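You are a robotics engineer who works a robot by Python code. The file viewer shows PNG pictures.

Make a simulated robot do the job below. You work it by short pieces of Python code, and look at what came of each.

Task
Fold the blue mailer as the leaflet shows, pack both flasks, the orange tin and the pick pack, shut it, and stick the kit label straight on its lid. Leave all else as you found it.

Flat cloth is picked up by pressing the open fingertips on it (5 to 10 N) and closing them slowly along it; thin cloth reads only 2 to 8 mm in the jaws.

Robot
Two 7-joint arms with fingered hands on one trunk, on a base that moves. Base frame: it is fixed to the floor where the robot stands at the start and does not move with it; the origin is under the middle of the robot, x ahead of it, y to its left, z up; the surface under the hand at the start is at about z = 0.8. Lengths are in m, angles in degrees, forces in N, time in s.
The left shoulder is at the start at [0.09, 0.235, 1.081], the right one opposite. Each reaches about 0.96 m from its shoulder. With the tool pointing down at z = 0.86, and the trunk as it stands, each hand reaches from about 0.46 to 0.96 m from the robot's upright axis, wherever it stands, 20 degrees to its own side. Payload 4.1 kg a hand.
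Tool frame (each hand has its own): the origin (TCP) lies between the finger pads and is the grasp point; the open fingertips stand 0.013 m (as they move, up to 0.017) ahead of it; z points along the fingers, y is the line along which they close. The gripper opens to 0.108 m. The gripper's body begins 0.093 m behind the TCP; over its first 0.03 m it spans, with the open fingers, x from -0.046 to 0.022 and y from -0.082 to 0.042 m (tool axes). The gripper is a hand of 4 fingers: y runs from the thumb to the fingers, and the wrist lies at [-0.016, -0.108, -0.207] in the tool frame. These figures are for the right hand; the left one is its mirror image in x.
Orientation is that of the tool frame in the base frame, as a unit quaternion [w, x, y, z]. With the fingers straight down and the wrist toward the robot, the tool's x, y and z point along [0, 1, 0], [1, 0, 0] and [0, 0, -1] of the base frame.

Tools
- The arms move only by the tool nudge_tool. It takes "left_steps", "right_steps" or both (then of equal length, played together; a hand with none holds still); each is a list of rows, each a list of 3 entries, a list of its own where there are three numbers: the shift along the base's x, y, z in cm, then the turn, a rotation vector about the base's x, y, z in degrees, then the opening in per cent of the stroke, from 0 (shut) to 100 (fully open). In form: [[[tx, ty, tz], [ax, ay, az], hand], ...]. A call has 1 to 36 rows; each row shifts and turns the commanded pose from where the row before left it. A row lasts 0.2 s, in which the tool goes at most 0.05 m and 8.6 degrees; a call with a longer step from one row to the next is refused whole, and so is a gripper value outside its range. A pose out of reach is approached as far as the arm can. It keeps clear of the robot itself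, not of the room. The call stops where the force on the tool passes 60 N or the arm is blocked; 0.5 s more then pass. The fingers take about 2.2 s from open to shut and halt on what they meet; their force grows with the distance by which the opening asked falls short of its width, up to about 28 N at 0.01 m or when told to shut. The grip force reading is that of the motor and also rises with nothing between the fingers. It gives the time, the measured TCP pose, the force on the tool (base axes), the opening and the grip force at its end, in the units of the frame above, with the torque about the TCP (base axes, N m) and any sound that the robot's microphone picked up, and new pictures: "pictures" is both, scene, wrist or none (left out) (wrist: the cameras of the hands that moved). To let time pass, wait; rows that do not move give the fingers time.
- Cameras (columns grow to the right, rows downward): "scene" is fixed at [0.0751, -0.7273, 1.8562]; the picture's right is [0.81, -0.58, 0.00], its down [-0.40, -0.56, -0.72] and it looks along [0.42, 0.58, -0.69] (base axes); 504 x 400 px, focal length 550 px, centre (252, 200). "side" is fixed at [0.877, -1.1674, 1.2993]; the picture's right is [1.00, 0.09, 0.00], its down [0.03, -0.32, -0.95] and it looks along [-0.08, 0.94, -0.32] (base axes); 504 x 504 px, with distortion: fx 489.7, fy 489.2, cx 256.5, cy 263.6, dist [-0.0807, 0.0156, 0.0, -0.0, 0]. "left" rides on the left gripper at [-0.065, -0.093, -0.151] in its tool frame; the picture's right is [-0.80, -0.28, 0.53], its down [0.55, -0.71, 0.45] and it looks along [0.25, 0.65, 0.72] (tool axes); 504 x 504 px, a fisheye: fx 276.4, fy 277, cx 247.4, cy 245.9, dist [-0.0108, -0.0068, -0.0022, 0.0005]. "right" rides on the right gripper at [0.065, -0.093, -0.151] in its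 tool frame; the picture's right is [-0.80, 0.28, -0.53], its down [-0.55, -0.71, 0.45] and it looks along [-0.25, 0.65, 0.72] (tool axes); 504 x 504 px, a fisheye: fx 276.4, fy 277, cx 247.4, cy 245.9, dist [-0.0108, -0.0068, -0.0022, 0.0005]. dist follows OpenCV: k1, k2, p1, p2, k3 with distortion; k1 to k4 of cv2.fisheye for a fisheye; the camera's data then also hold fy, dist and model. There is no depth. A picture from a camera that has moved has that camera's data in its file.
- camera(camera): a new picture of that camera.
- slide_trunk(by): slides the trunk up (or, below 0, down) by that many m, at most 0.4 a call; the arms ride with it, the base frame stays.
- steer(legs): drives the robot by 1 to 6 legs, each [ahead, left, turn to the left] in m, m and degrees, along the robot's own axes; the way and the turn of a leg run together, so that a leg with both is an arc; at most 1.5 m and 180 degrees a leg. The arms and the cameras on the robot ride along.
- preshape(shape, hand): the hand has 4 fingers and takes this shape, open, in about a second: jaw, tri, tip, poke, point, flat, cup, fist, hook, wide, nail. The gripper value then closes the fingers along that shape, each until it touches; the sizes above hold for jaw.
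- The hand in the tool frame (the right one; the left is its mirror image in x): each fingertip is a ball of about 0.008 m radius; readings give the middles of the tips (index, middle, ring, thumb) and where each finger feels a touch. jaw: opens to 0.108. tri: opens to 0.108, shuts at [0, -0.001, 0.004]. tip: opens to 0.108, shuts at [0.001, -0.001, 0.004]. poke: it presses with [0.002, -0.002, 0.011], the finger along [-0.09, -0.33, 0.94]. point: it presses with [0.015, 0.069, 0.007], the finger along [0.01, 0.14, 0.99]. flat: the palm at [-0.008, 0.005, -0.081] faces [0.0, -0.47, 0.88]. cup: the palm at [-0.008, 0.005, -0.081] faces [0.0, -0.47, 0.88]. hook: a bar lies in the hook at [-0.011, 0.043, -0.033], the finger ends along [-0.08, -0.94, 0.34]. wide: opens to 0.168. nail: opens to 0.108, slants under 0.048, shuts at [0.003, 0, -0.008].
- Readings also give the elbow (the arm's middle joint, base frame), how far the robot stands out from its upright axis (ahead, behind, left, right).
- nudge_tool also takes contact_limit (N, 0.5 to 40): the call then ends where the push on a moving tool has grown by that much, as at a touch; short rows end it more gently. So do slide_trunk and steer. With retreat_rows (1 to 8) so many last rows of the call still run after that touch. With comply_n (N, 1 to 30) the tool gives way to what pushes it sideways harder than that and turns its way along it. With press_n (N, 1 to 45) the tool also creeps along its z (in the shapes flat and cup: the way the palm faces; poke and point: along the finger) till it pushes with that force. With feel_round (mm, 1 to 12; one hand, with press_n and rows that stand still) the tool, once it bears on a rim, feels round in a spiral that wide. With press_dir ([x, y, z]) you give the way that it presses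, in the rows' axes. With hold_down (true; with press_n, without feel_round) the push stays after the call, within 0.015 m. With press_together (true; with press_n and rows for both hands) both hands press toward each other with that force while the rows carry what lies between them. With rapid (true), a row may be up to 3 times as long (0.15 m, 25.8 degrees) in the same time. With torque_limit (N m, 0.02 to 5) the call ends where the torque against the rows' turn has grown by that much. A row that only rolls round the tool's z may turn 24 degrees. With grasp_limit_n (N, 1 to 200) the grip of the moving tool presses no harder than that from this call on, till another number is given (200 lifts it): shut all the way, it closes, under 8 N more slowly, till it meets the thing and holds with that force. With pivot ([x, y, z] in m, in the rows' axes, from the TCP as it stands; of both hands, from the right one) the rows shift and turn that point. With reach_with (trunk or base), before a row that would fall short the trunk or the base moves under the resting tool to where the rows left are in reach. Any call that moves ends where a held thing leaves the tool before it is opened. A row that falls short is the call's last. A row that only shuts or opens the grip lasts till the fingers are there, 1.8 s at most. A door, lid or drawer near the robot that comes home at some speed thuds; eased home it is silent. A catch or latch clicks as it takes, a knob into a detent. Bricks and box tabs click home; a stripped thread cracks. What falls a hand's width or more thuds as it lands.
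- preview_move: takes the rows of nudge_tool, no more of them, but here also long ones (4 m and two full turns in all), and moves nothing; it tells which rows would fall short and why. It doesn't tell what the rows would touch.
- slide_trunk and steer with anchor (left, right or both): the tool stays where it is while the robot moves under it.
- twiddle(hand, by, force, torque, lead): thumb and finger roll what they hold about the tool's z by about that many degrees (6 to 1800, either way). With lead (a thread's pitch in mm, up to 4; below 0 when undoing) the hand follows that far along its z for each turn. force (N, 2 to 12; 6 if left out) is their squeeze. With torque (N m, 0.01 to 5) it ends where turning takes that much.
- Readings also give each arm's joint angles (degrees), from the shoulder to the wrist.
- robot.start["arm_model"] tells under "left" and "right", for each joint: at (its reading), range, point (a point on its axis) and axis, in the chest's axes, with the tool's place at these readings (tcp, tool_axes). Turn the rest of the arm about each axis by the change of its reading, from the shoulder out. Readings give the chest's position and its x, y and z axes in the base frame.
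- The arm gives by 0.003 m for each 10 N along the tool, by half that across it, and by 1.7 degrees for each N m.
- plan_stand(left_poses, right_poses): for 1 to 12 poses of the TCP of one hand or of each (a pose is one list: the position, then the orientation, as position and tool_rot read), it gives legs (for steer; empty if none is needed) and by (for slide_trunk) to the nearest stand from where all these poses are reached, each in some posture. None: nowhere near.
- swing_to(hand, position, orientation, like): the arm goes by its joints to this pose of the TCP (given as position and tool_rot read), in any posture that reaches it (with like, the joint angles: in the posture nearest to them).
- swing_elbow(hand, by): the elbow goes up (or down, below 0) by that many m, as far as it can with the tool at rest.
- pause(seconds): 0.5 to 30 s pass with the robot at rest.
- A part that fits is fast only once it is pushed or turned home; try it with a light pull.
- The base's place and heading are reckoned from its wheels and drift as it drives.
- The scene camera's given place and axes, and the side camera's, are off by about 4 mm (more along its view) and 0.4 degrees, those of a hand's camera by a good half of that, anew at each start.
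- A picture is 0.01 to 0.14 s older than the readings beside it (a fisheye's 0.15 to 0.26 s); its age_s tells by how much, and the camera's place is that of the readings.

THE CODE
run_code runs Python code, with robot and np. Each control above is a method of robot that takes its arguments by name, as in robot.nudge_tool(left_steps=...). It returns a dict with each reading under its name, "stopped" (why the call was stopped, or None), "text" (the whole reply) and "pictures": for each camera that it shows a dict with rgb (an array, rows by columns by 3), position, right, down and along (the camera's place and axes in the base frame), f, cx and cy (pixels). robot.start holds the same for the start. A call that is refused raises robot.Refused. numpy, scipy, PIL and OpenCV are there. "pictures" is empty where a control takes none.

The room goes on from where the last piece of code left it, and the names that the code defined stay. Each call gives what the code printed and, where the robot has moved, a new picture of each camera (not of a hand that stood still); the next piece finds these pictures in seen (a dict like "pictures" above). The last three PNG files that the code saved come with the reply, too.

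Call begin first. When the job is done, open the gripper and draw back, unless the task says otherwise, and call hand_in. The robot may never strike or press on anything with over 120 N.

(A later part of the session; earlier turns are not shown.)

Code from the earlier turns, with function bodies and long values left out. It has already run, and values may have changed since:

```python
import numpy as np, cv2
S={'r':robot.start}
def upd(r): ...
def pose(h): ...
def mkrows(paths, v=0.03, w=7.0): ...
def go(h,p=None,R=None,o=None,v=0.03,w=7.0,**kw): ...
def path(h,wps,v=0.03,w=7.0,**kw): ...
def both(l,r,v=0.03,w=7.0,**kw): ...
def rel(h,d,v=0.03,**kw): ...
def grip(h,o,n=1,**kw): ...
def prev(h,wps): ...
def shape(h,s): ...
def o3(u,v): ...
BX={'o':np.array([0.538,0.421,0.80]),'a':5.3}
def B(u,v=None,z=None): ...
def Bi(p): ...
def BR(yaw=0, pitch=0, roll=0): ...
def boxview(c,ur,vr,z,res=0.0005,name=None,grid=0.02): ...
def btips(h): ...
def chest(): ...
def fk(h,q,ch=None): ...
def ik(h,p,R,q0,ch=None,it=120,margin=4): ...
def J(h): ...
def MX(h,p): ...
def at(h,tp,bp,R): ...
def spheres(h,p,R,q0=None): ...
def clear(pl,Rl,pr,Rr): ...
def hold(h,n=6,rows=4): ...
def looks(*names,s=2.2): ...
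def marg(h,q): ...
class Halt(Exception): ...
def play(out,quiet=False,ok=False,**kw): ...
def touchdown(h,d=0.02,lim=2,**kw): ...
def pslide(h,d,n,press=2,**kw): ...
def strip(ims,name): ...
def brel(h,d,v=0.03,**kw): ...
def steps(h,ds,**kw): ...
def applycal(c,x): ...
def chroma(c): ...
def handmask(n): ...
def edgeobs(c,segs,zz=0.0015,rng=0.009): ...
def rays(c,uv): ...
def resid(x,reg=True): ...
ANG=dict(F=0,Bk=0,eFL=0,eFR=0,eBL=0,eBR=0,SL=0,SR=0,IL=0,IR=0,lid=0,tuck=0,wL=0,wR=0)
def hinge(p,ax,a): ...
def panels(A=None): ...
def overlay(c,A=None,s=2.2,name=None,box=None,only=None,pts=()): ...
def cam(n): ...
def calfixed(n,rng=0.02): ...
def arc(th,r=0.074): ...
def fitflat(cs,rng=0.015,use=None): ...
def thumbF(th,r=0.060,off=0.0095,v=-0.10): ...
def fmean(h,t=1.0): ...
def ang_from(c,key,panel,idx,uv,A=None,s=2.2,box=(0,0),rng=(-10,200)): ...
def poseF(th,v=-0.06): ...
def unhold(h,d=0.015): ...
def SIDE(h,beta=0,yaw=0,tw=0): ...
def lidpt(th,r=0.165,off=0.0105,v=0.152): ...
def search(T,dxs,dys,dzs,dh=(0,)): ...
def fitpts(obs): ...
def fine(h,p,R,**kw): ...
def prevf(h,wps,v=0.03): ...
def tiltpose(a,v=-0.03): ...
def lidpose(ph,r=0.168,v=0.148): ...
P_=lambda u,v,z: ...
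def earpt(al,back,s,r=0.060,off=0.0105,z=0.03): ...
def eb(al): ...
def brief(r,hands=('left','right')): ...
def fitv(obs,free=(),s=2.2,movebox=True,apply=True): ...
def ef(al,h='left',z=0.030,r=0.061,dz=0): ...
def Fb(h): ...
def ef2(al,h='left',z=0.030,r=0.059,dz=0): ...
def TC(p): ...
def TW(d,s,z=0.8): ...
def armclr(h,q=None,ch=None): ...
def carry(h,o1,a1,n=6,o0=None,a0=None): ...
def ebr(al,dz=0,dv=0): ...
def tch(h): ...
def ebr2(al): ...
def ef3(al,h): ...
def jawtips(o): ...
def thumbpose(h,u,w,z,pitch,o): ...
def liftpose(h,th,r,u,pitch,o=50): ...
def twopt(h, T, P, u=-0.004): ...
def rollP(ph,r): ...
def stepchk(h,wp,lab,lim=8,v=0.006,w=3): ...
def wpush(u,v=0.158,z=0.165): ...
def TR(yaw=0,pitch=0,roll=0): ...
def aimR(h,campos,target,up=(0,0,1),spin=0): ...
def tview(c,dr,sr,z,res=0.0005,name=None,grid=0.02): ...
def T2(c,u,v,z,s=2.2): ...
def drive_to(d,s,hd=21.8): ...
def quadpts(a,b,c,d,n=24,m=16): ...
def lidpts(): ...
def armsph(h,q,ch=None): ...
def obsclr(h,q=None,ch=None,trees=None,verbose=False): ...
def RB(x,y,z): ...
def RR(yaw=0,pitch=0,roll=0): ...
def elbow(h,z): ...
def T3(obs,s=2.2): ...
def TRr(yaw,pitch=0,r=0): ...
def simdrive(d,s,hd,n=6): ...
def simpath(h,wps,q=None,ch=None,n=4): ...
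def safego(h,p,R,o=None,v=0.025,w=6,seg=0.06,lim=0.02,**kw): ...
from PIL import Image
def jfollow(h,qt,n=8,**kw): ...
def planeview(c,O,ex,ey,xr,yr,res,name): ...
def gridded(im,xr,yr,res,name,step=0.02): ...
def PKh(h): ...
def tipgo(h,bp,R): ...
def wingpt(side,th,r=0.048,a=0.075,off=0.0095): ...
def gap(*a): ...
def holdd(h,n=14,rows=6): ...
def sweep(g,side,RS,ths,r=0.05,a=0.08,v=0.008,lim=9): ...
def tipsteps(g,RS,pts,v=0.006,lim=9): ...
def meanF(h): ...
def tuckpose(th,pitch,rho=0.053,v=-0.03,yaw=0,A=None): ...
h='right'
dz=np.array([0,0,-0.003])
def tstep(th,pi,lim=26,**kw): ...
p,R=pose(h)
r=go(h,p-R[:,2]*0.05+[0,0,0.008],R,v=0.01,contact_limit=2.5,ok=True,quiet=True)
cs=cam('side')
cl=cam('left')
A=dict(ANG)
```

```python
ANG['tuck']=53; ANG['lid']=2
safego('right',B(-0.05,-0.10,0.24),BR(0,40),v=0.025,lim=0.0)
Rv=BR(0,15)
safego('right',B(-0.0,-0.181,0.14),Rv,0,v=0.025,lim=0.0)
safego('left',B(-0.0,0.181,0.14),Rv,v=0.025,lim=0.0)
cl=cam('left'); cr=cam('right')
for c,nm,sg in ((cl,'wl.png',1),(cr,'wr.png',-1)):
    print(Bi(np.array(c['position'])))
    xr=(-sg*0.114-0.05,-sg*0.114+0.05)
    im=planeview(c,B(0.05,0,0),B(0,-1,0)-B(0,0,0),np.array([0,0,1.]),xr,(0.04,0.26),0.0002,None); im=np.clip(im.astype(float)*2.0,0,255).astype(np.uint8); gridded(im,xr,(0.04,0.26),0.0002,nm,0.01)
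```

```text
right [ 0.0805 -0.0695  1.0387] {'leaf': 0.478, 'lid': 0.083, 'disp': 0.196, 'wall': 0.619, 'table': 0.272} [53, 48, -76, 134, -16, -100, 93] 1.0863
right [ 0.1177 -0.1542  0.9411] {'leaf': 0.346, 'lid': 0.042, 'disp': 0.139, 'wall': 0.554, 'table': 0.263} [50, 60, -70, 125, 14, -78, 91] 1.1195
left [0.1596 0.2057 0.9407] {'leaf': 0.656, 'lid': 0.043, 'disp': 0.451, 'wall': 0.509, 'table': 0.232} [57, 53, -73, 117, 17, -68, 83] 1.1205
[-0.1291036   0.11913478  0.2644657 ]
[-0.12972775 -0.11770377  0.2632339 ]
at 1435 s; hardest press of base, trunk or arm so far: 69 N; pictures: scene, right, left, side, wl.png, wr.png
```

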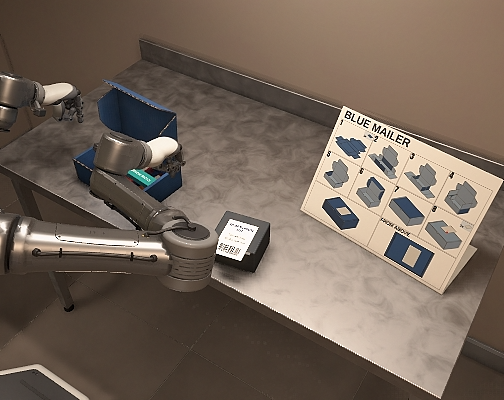

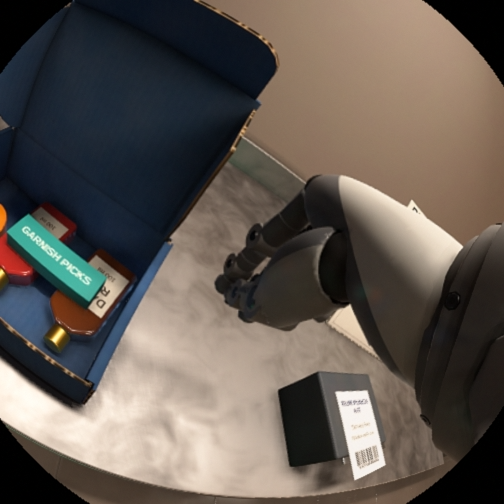

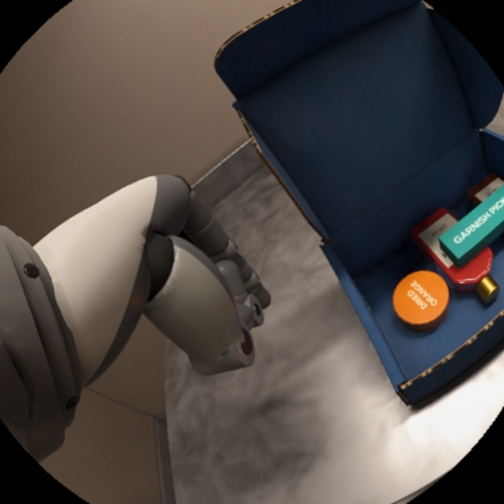

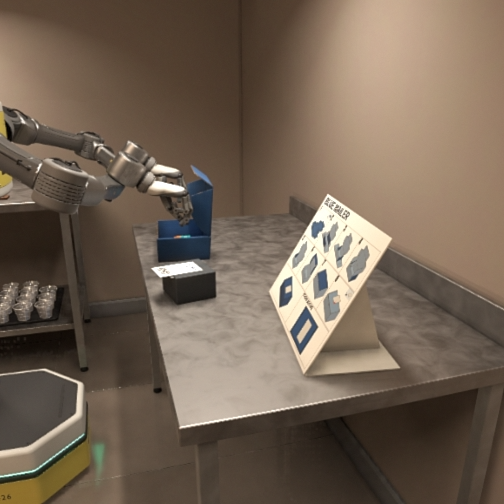

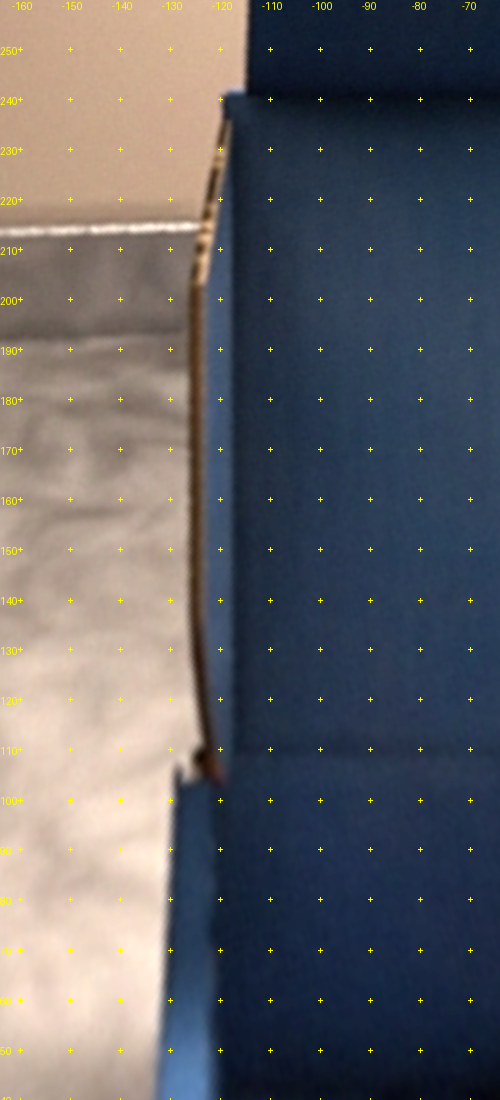

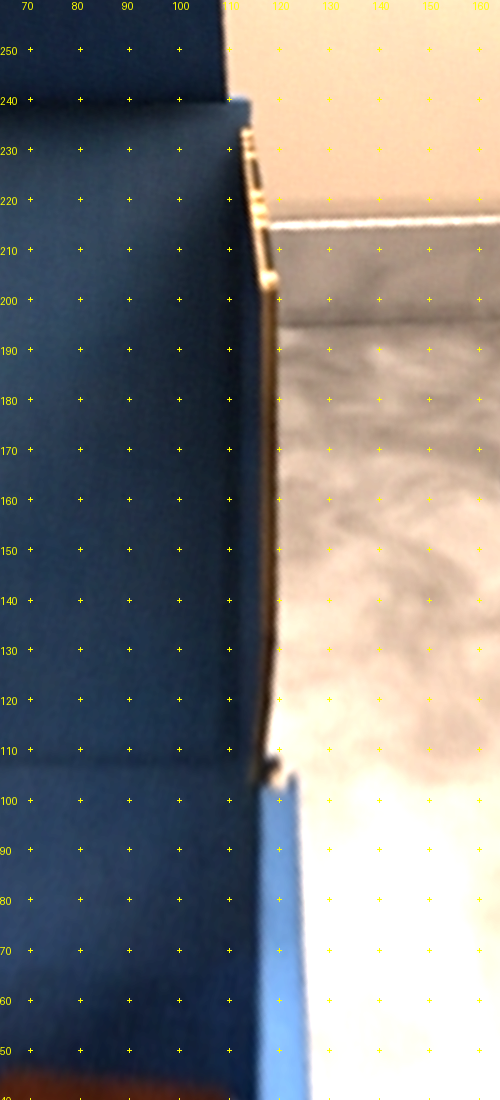

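```python
BX['o']=B(0,0.0025,0); ANG['wL']=85; ANG['wR']=86
HG=np.array([0.088,0,0.0745]); LL=0.161
def lidgeo(lam,th,hg=None):
    hg=HG if hg is None else hg
    l=np.radians(lam); t=np.radians(lam+th)
    e=np.array([-np.sin(l),0,np.cos(l)]); n=np.array([np.cos(l),0,np.sin(l)])
    et=np.array([-np.sin(t),0,np.cos(t)]); nt=np.array([np.cos(t),0,np.sin(t)])
    return hg+LL*e,e,n,et,nt
def ontuck(lam,th,rho,v,off=0.0095):
    C,e,n,et,nt=lidgeo(lam,th); return C+rho*et+off*nt+[0,v,0]
def onlid(lam,a,v,off=0.0095):
    C,e,n,et,nt=lidgeo(lam,0); return HG+a*e+off*n+[0,v,0]
h='right'
FT=np.array([0.0,0.061,0.004])
for yaw,pitch in ((0,5),(15,5),(15,10)):
    R=BR(yaw,pitch); q=J(h)
    for lam in (-4,25,60):
        p=B(*ontuck(lam,56,0.012,-0.02))-R@FT; q,e=ik(h,p,R,q); print(yaw,pitch,lam,np.round(q).astype(int).tolist(),round(float(e),4),np.round(np.min(marg(h,q))),round(gap(*pose('left'),p,R),3))
```

```text
0 5 -4 [73, 39, -65, 109, 41, -93, 86] 0.0001 22.0 0.1
0 5 25 [70, 40, -67, 125, 38, -103, 95] 0.0 12.0 0.073
0 5 60 [63, 37, -76, 134, 28, -108, 105] 0.0 7.0 0.074
15 5 -4 [73, 46, -66, 112, 45, -79, 73] 0.0002 32.0 0.122
15 5 25 [69, 48, -68, 128, 40, -87, 83] 0.0 16.0 0.107
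15 5 60 [61, 46, -76, 137, 26, -92, 92] 0.0 7.0 0.096
15 10 -4 [70, 47, -67, 114, 37, -77, 76] 0.0 30.0 0.111
15 10 25 [67, 48, -69, 129, 32, -87, 85] 0.0 15.0 0.103
15 10 60 [59, 45, -78, 137, 17, -93, 92] 0.0 7.0 0.098
at 1435 s; hardest press of base, trunk or arm so far: 69 N; pictures: none, as the robot has not moved
```

```python
r=upd(robot.steer(legs=[[-0.08,0,0]])); brief(r)
safego('left',B(-0.02,0.19,0.15),BR(-5,15),v=0.025,lim=0.0)
safego('right',B(-0.06,-0.17,0.20),BR(10,10),100,v=0.025,lim=0.0)
cl=cam('left'); cr=cam('right'); overlay(cl,ANG,name='ol.png'); overlay(cr,ANG,name='or.png')
```

```text
t=1439.2 | l box=[-75.0, 171.3, 138.2] F=[-0.1, 0.2, -0.1] op=0.0004 g=0.0 | r box=[-77.5, -190.3, 139.7] F=[0.4, 0.4, 0.7] op=0.0001 g=22.2
    hardest press of base, trunk or arm so far: 69 N
    stops so far: 1
left [0.1411 0.218  0.9526] {'leaf': 0.674, 'lid': 0.058, 'disp': 0.478, 'wall': 0.528, 'table': 0.227} [60, 53, -71, 107, 24, -57, 74] 1.1382
right [ 0.0604 -0.1354  0.9994] {'leaf': 0.412, 'lid': 0.081, 'disp': 0.185, 'wall': 0.604, 'table': 0.341} [59, 63, -66, 124, 32, -72, 78] 1.1707
at 1443 s; hardest press of base, trunk or arm so far: 69 N; pictures: scene, right, left, side, ol.png, or.png
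```

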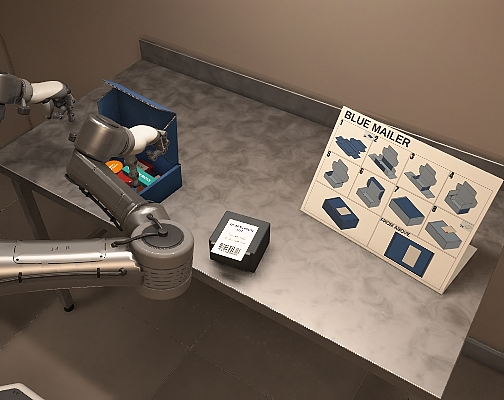

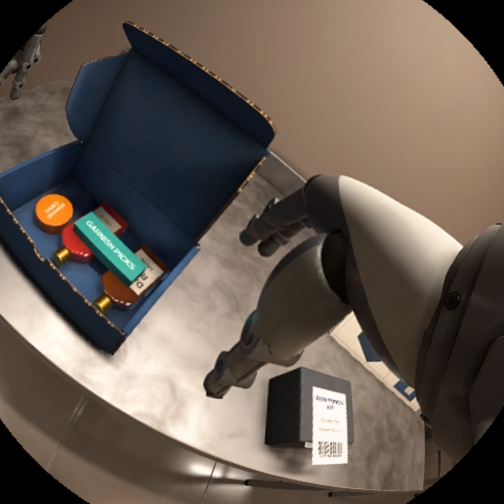

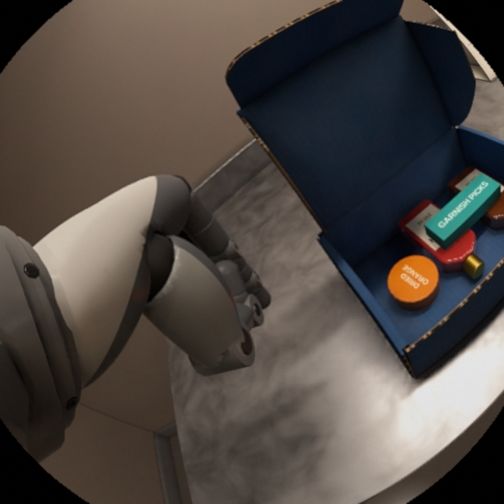

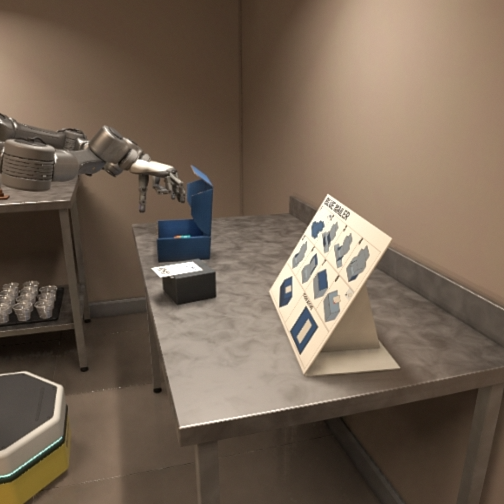

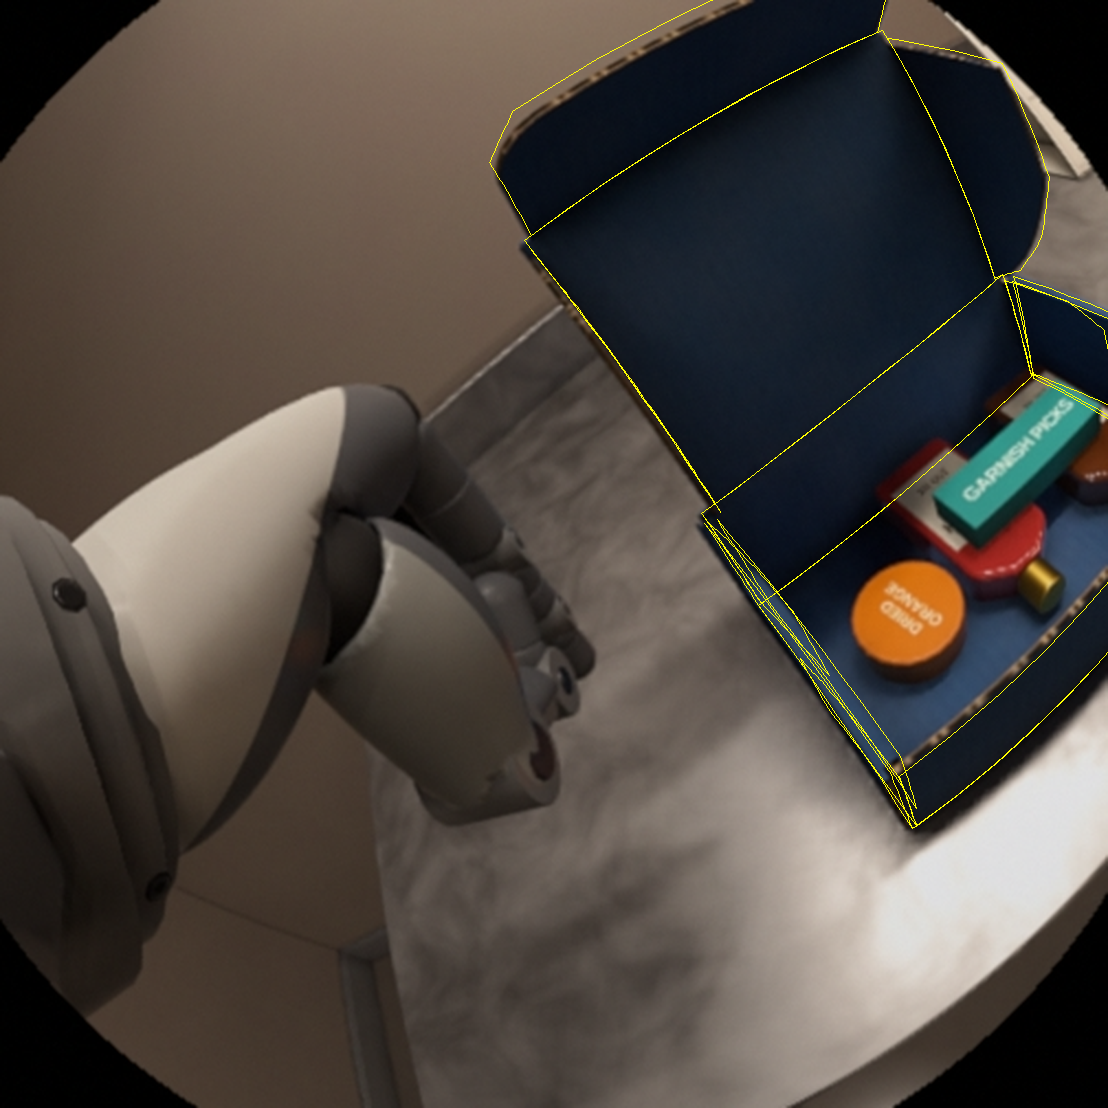

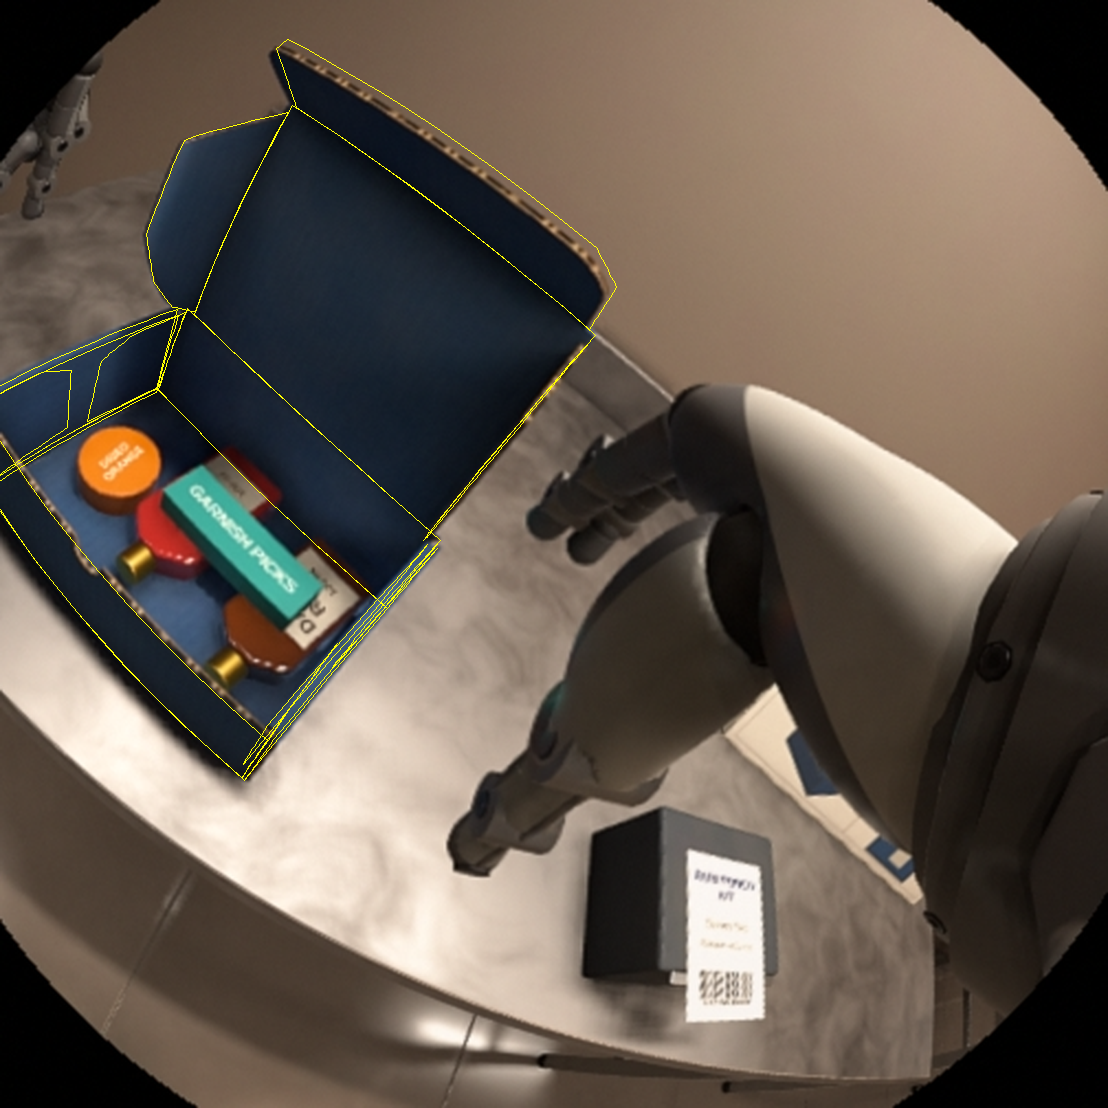

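```python
BX['o']=B(0.0015,0.001,0)
shape('right','jaw'); FT=np.array([0.0,0.0615,0.004])
RL=BR(8,4)
def fpose(bp,R): return B(*bp)-R@FT
safego(h,B(-0.06,-0.10,0.33),RL,100,v=0.03,lim=0.0)
safego(h,fpose(ontuck(-4,54,0.013,-0.015)+[0,0,0.07],RL),RL,v=0.025,lim=-0.01)
r=go(h,fpose(ontuck(-4,54,0.013,-0.015)+[0,0,0.006],RL),RL,v=0.008,contact_limit=1.5,ok=True,quiet=True); print(r['stopped'],btips(h),Fb(h),tch(h))
def sideprof(name='s.png'):
    cs=cam('side'); Image.fromarray(cs['rgb'][140:280,125:255]).resize((910,980),Image.LANCZOS).save(name); return cs
cs=sideprof()
```

```text
right [ 0.0698 -0.0655  1.1297] {'leaf': 0.5, 'lid': 0.11, 'disp': 0.326, 'wall': 0.589, 'table': 0.437} [79, 56, -62, 119, 56, -86, 77] 1.2524
right [ 1.7440e-01 -1.0000e-03  1.1196e+00] {'leaf': 0.491, 'lid': 0.04, 'disp': 0.331, 'wall': 0.484, 'table': 0.416} [84, 40, -66, 94, 53, -80, 70] 1.2471
None [[ 91.4  -8.2 257.6]
 [ 95.6 -27.1 256.8]
 [ 98.1 -44.5 260.8]
 [-26.7 -39.8 250. ]] [ 0.01770007 -0.31573202  0.5       ] None
at 1454 s; hardest press of base, trunk or arm so far: 69 N; pictures: scene, right, side, s.png
```

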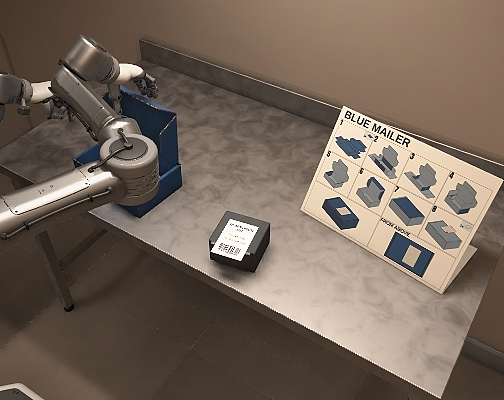

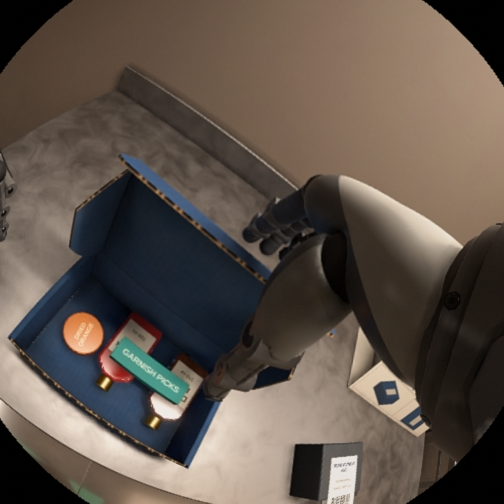

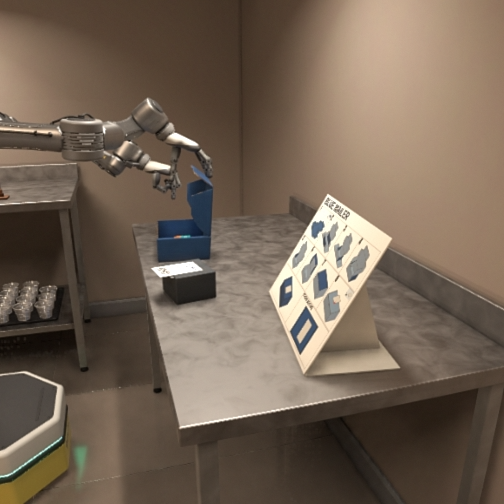

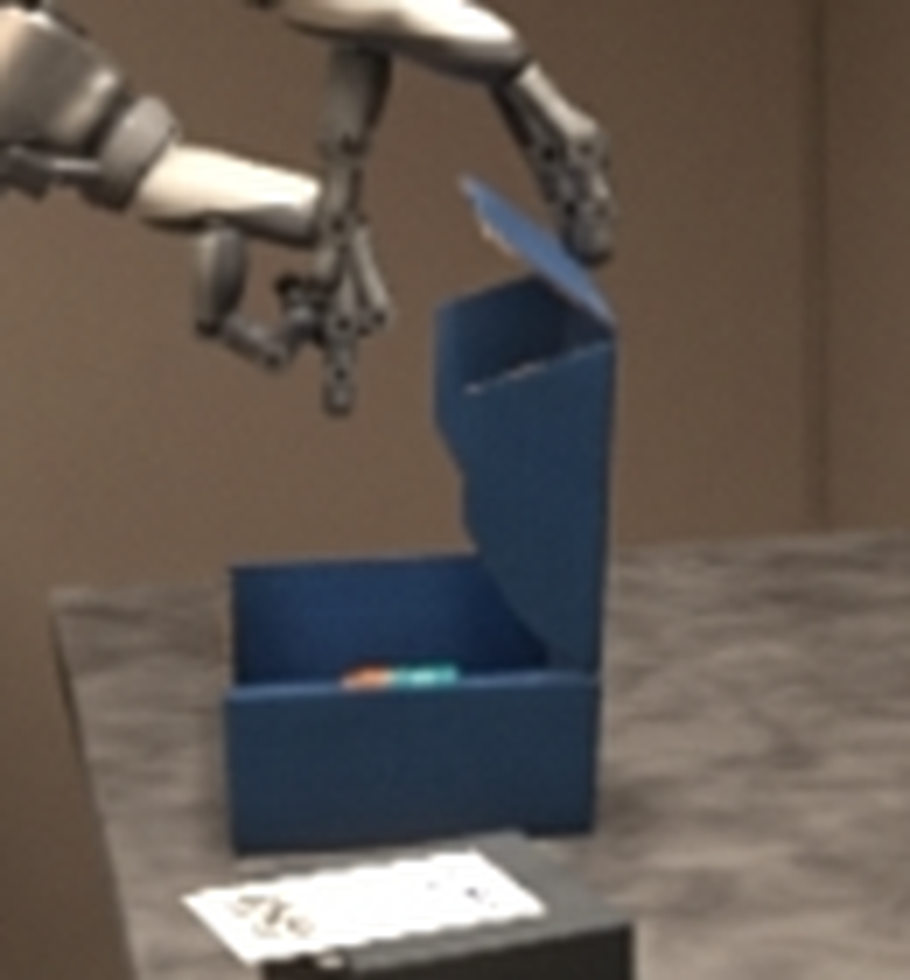

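```python
def lean(lams,th=58,rho=0.011,lim=7,v=0.006):
    for lam in lams:
        r=go(h,fpose(ontuck(lam,th,rho,-0.015),RL),RL,v=v,quiet=True,ok=True)
        print(lam,r['stopped'],btips(h)[0].tolist(),np.round(Fb(h),1),tch(h))
        if r['stopped'] or np.linalg.norm(Fb(h))>lim: raise Halt('x')
lean([-2,5,12,17,22])
cs=sideprof(); cl=cam('left'); A=dict(ANG); A['lid']=26; A['tuck']=58; overlay(cl,A,name='ol.png',only=('lid','tuck','base','Bk'))
```

```text
-2 None [88.1, -6.5, 252.5] [-0.2  0.8  2.9] [[0.0091, 0.0583, 0.0086], [-0.0091, 0.0585, 0.0085], None, None]
5 None [66.4, -4.8, 249.0] [ 0.7 -0.6  2. ] [[0.009, 0.0573, 0.0098], None, None, None]
12 None [42.3, -6.8, 244.8] [1.  2.4 4.2] [[0.0092, 0.0533, 0.01], None, None, None]
17 None [25.0, -5.9, 237.6] [0.2 0.9 4.5] [[0.0081, 0.0534, 0.0101], None, None, None]
22 None [8.9, -10.0, 232.7] [0.1 1.3 3.2] [[0.0076, 0.0512, 0.0114], None, None, None]
at 1459 s; hardest press of base, trunk or arm so far: 69 N; pictures: scene, right, side, s.png, ol.png
```

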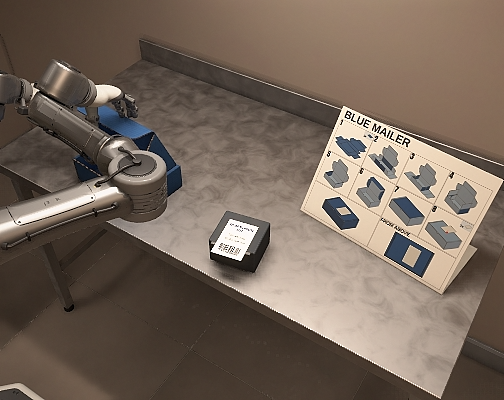

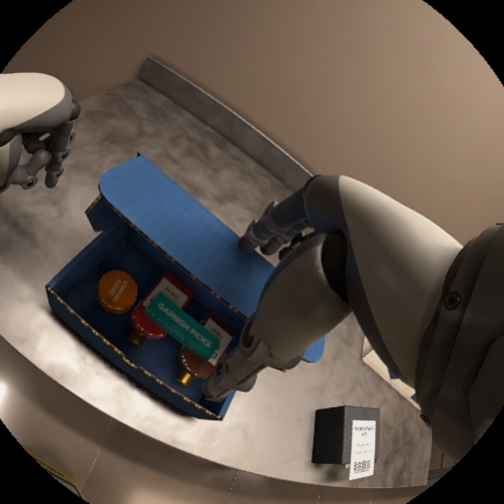

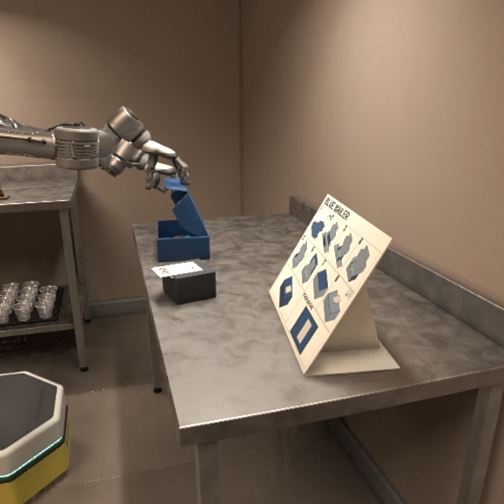

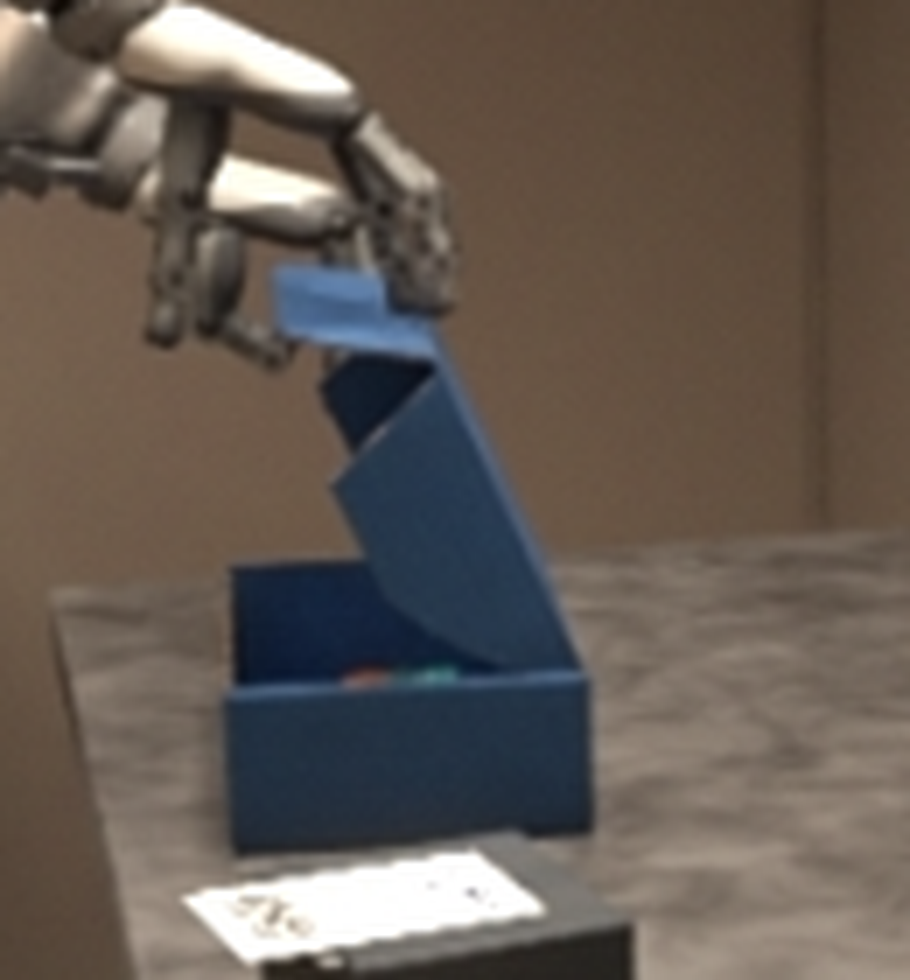

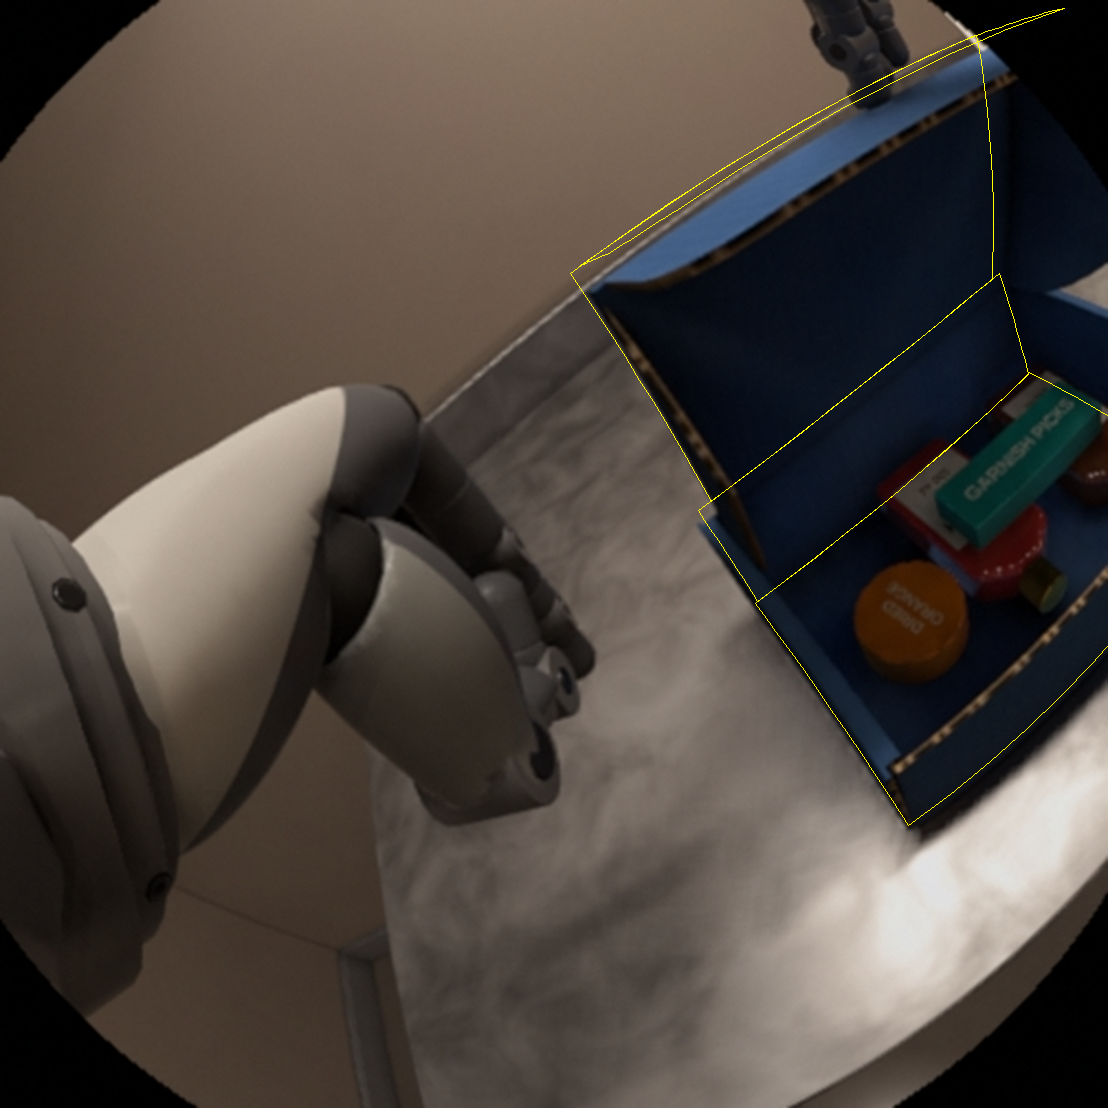

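```python
HG=np.array([0.084,0,0.0745])
lean([27,33,39,45],th=60,rho=0.010)
cs=sideprof(); cl=cam('left'); A=dict(ANG); A['Bk']=88; A['lid']=49; A['tuck']=60; A['wL']=A['wR']=89
c2=dict(cl); c2['rgb']=np.clip(cl['rgb'].astype(float)*1.8,0,255).astype(np.uint8); overlay(c2,A,name='ol.png',only=('lid','tuck','base','Bk'))
```

```text
27 None [-8.2, -11.4, 225.0] [0.3 0.3 2.4] [[0.0076, 0.052, 0.0121], None, None, None]
33 None [-21.1, -8.7, 216.2] [-0.3 -1.1  3.7] [[0.0083, 0.0542, 0.0116], None, None, None]
39 None [-40.1, -6.1, 203.4] [ 1.3 -0.6  2.7] [[0.0078, 0.0523, 0.0126], [-0.0087, 0.0649, 0.0134], None, None]
45 None [-44.2, -4.6, 195.0] [ 0.3 -0.8  2. ] [None, [-0.0103, 0.0639, 0.0119], None, None]
at 1464 s; hardest press of base, trunk or arm so far: 69 N; pictures: scene, right, side, s.png, ol.png
```

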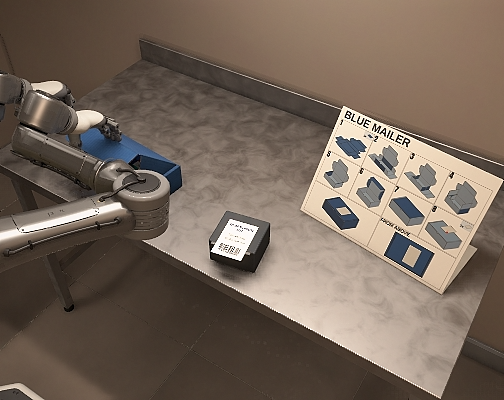

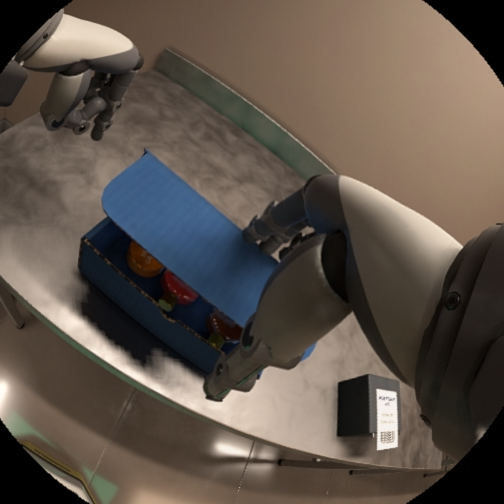

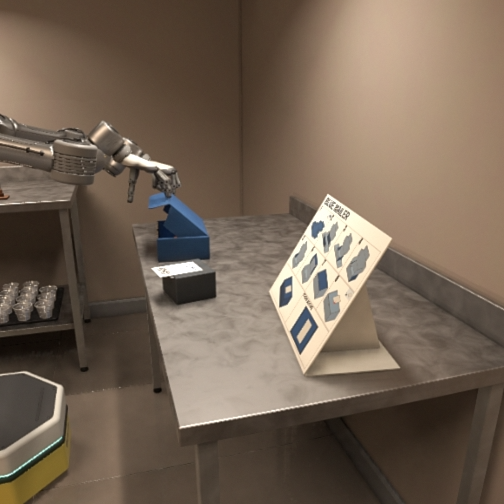

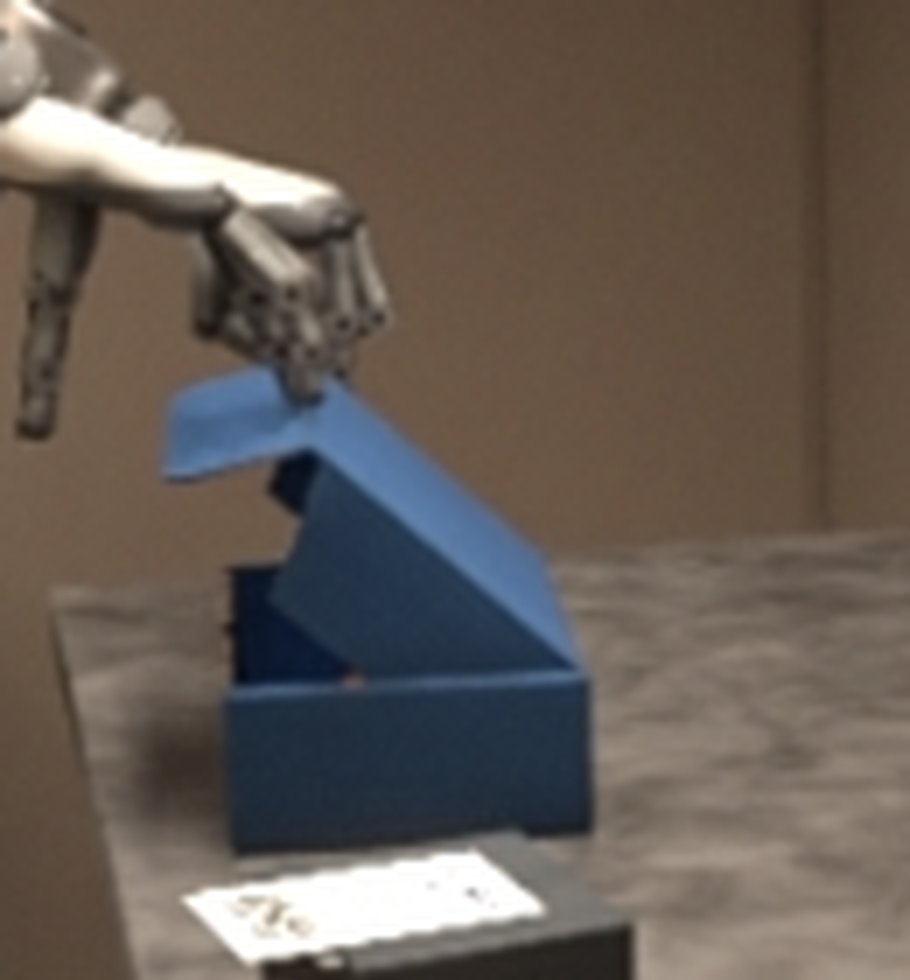

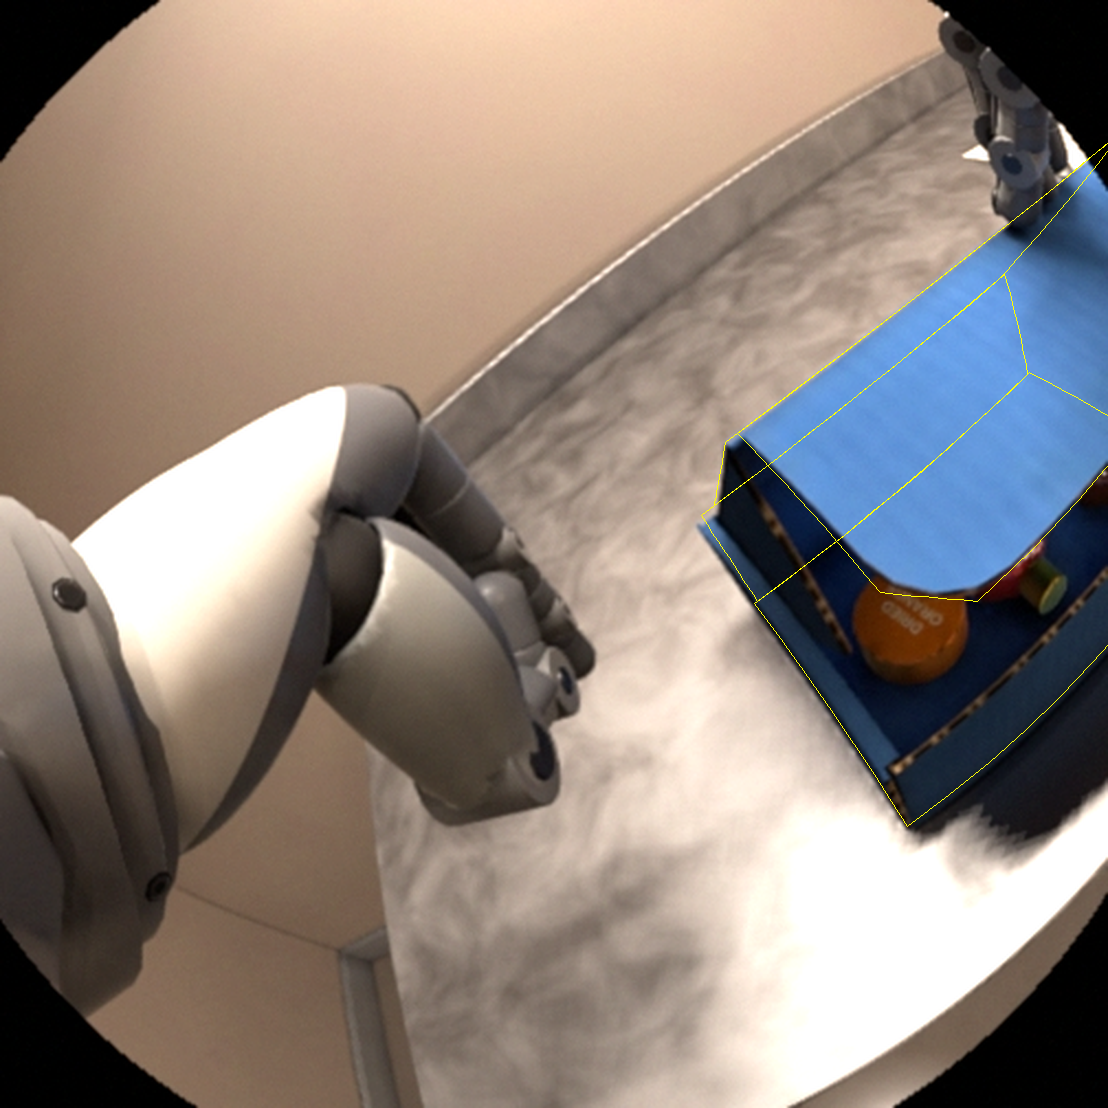

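```python
ANG.update(Bk=88,lid=49,tuck=56,wL=89,wR=89)
def fgo(bp,R=None,v=0.005,lim=7):
    R=RL if R is None else R
    r=go(h,fpose(bp,R),R,v=v,quiet=True,ok=True); print(r['stopped'],btips(h)[:2].tolist(),np.round(Fb(h),1),tch(h))
    if r['stopped'] or np.linalg.norm(Fb(h))>lim: raise Halt('x')
C,e,n,et,nt=lidgeo(47,56)
fgo(C+0.0095*(n+nt)/np.linalg.norm(n+nt)+[0,-0.015,0])
fgo(onlid(48,0.155,-0.015)); fgo(onlid(51,0.138,-0.015))
RSL=SIDE('left',30,0,0)
safego('left',B(0.0,0.23,0.15),RSL,v=0.02,lim=0.0)
safego('left',B(0.012,0.175,0.10),RSL,v=0.02,lim=0.0)
cl=cam('left'); print(Bi(np.array(cl['position']))); A=dict(ANG); A['lid']=53; overlay(cl,A,name='ol.png',only=('lid','tuck','F','SL','wL'))
cs=sideprof()
```

```text
None [[-32.7, -5.6, 194.6], [-30.3, -25.0, 193.5]] [-2.7  0.1  4.4] [None, [-0.0136, 0.0647, 0.0136], None, None]
None [[-27.5, -4.9, 185.5], [-24.1, -24.0, 185.3]] [-1.1  0.7  2.8] [None, [-0.0123, 0.0655, 0.013], None, None]
None [[-18.9, -5.4, 169.9], [-17.5, -25.1, 169.2]] [-2.3 -0.   4.6] [None, [-0.0118, 0.0619, 0.0126], None, None]
left [0.1665 0.2567 0.95  ] {'leaf': 0.713, 'lid': 0.109, 'disp': 0.545, 'wall': 0.482, 'table': 0.187} [52, 55, -51, 80, 120, -32, 19] 1.1093
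left [0.1723 0.1998 0.9011] {'leaf': 0.647, 'lid': 0.052, 'disp': 0.483, 'wall': 0.476, 'table': 0.137} [52, 47, -55, 76, 116, -26, 19] 1.0875
[-0.0832375   0.27466133  0.23173138]
at 1474 s; hardest press of base, trunk or arm so far: 69 N; pictures: scene, right, left, side, ol.png, s.png
```

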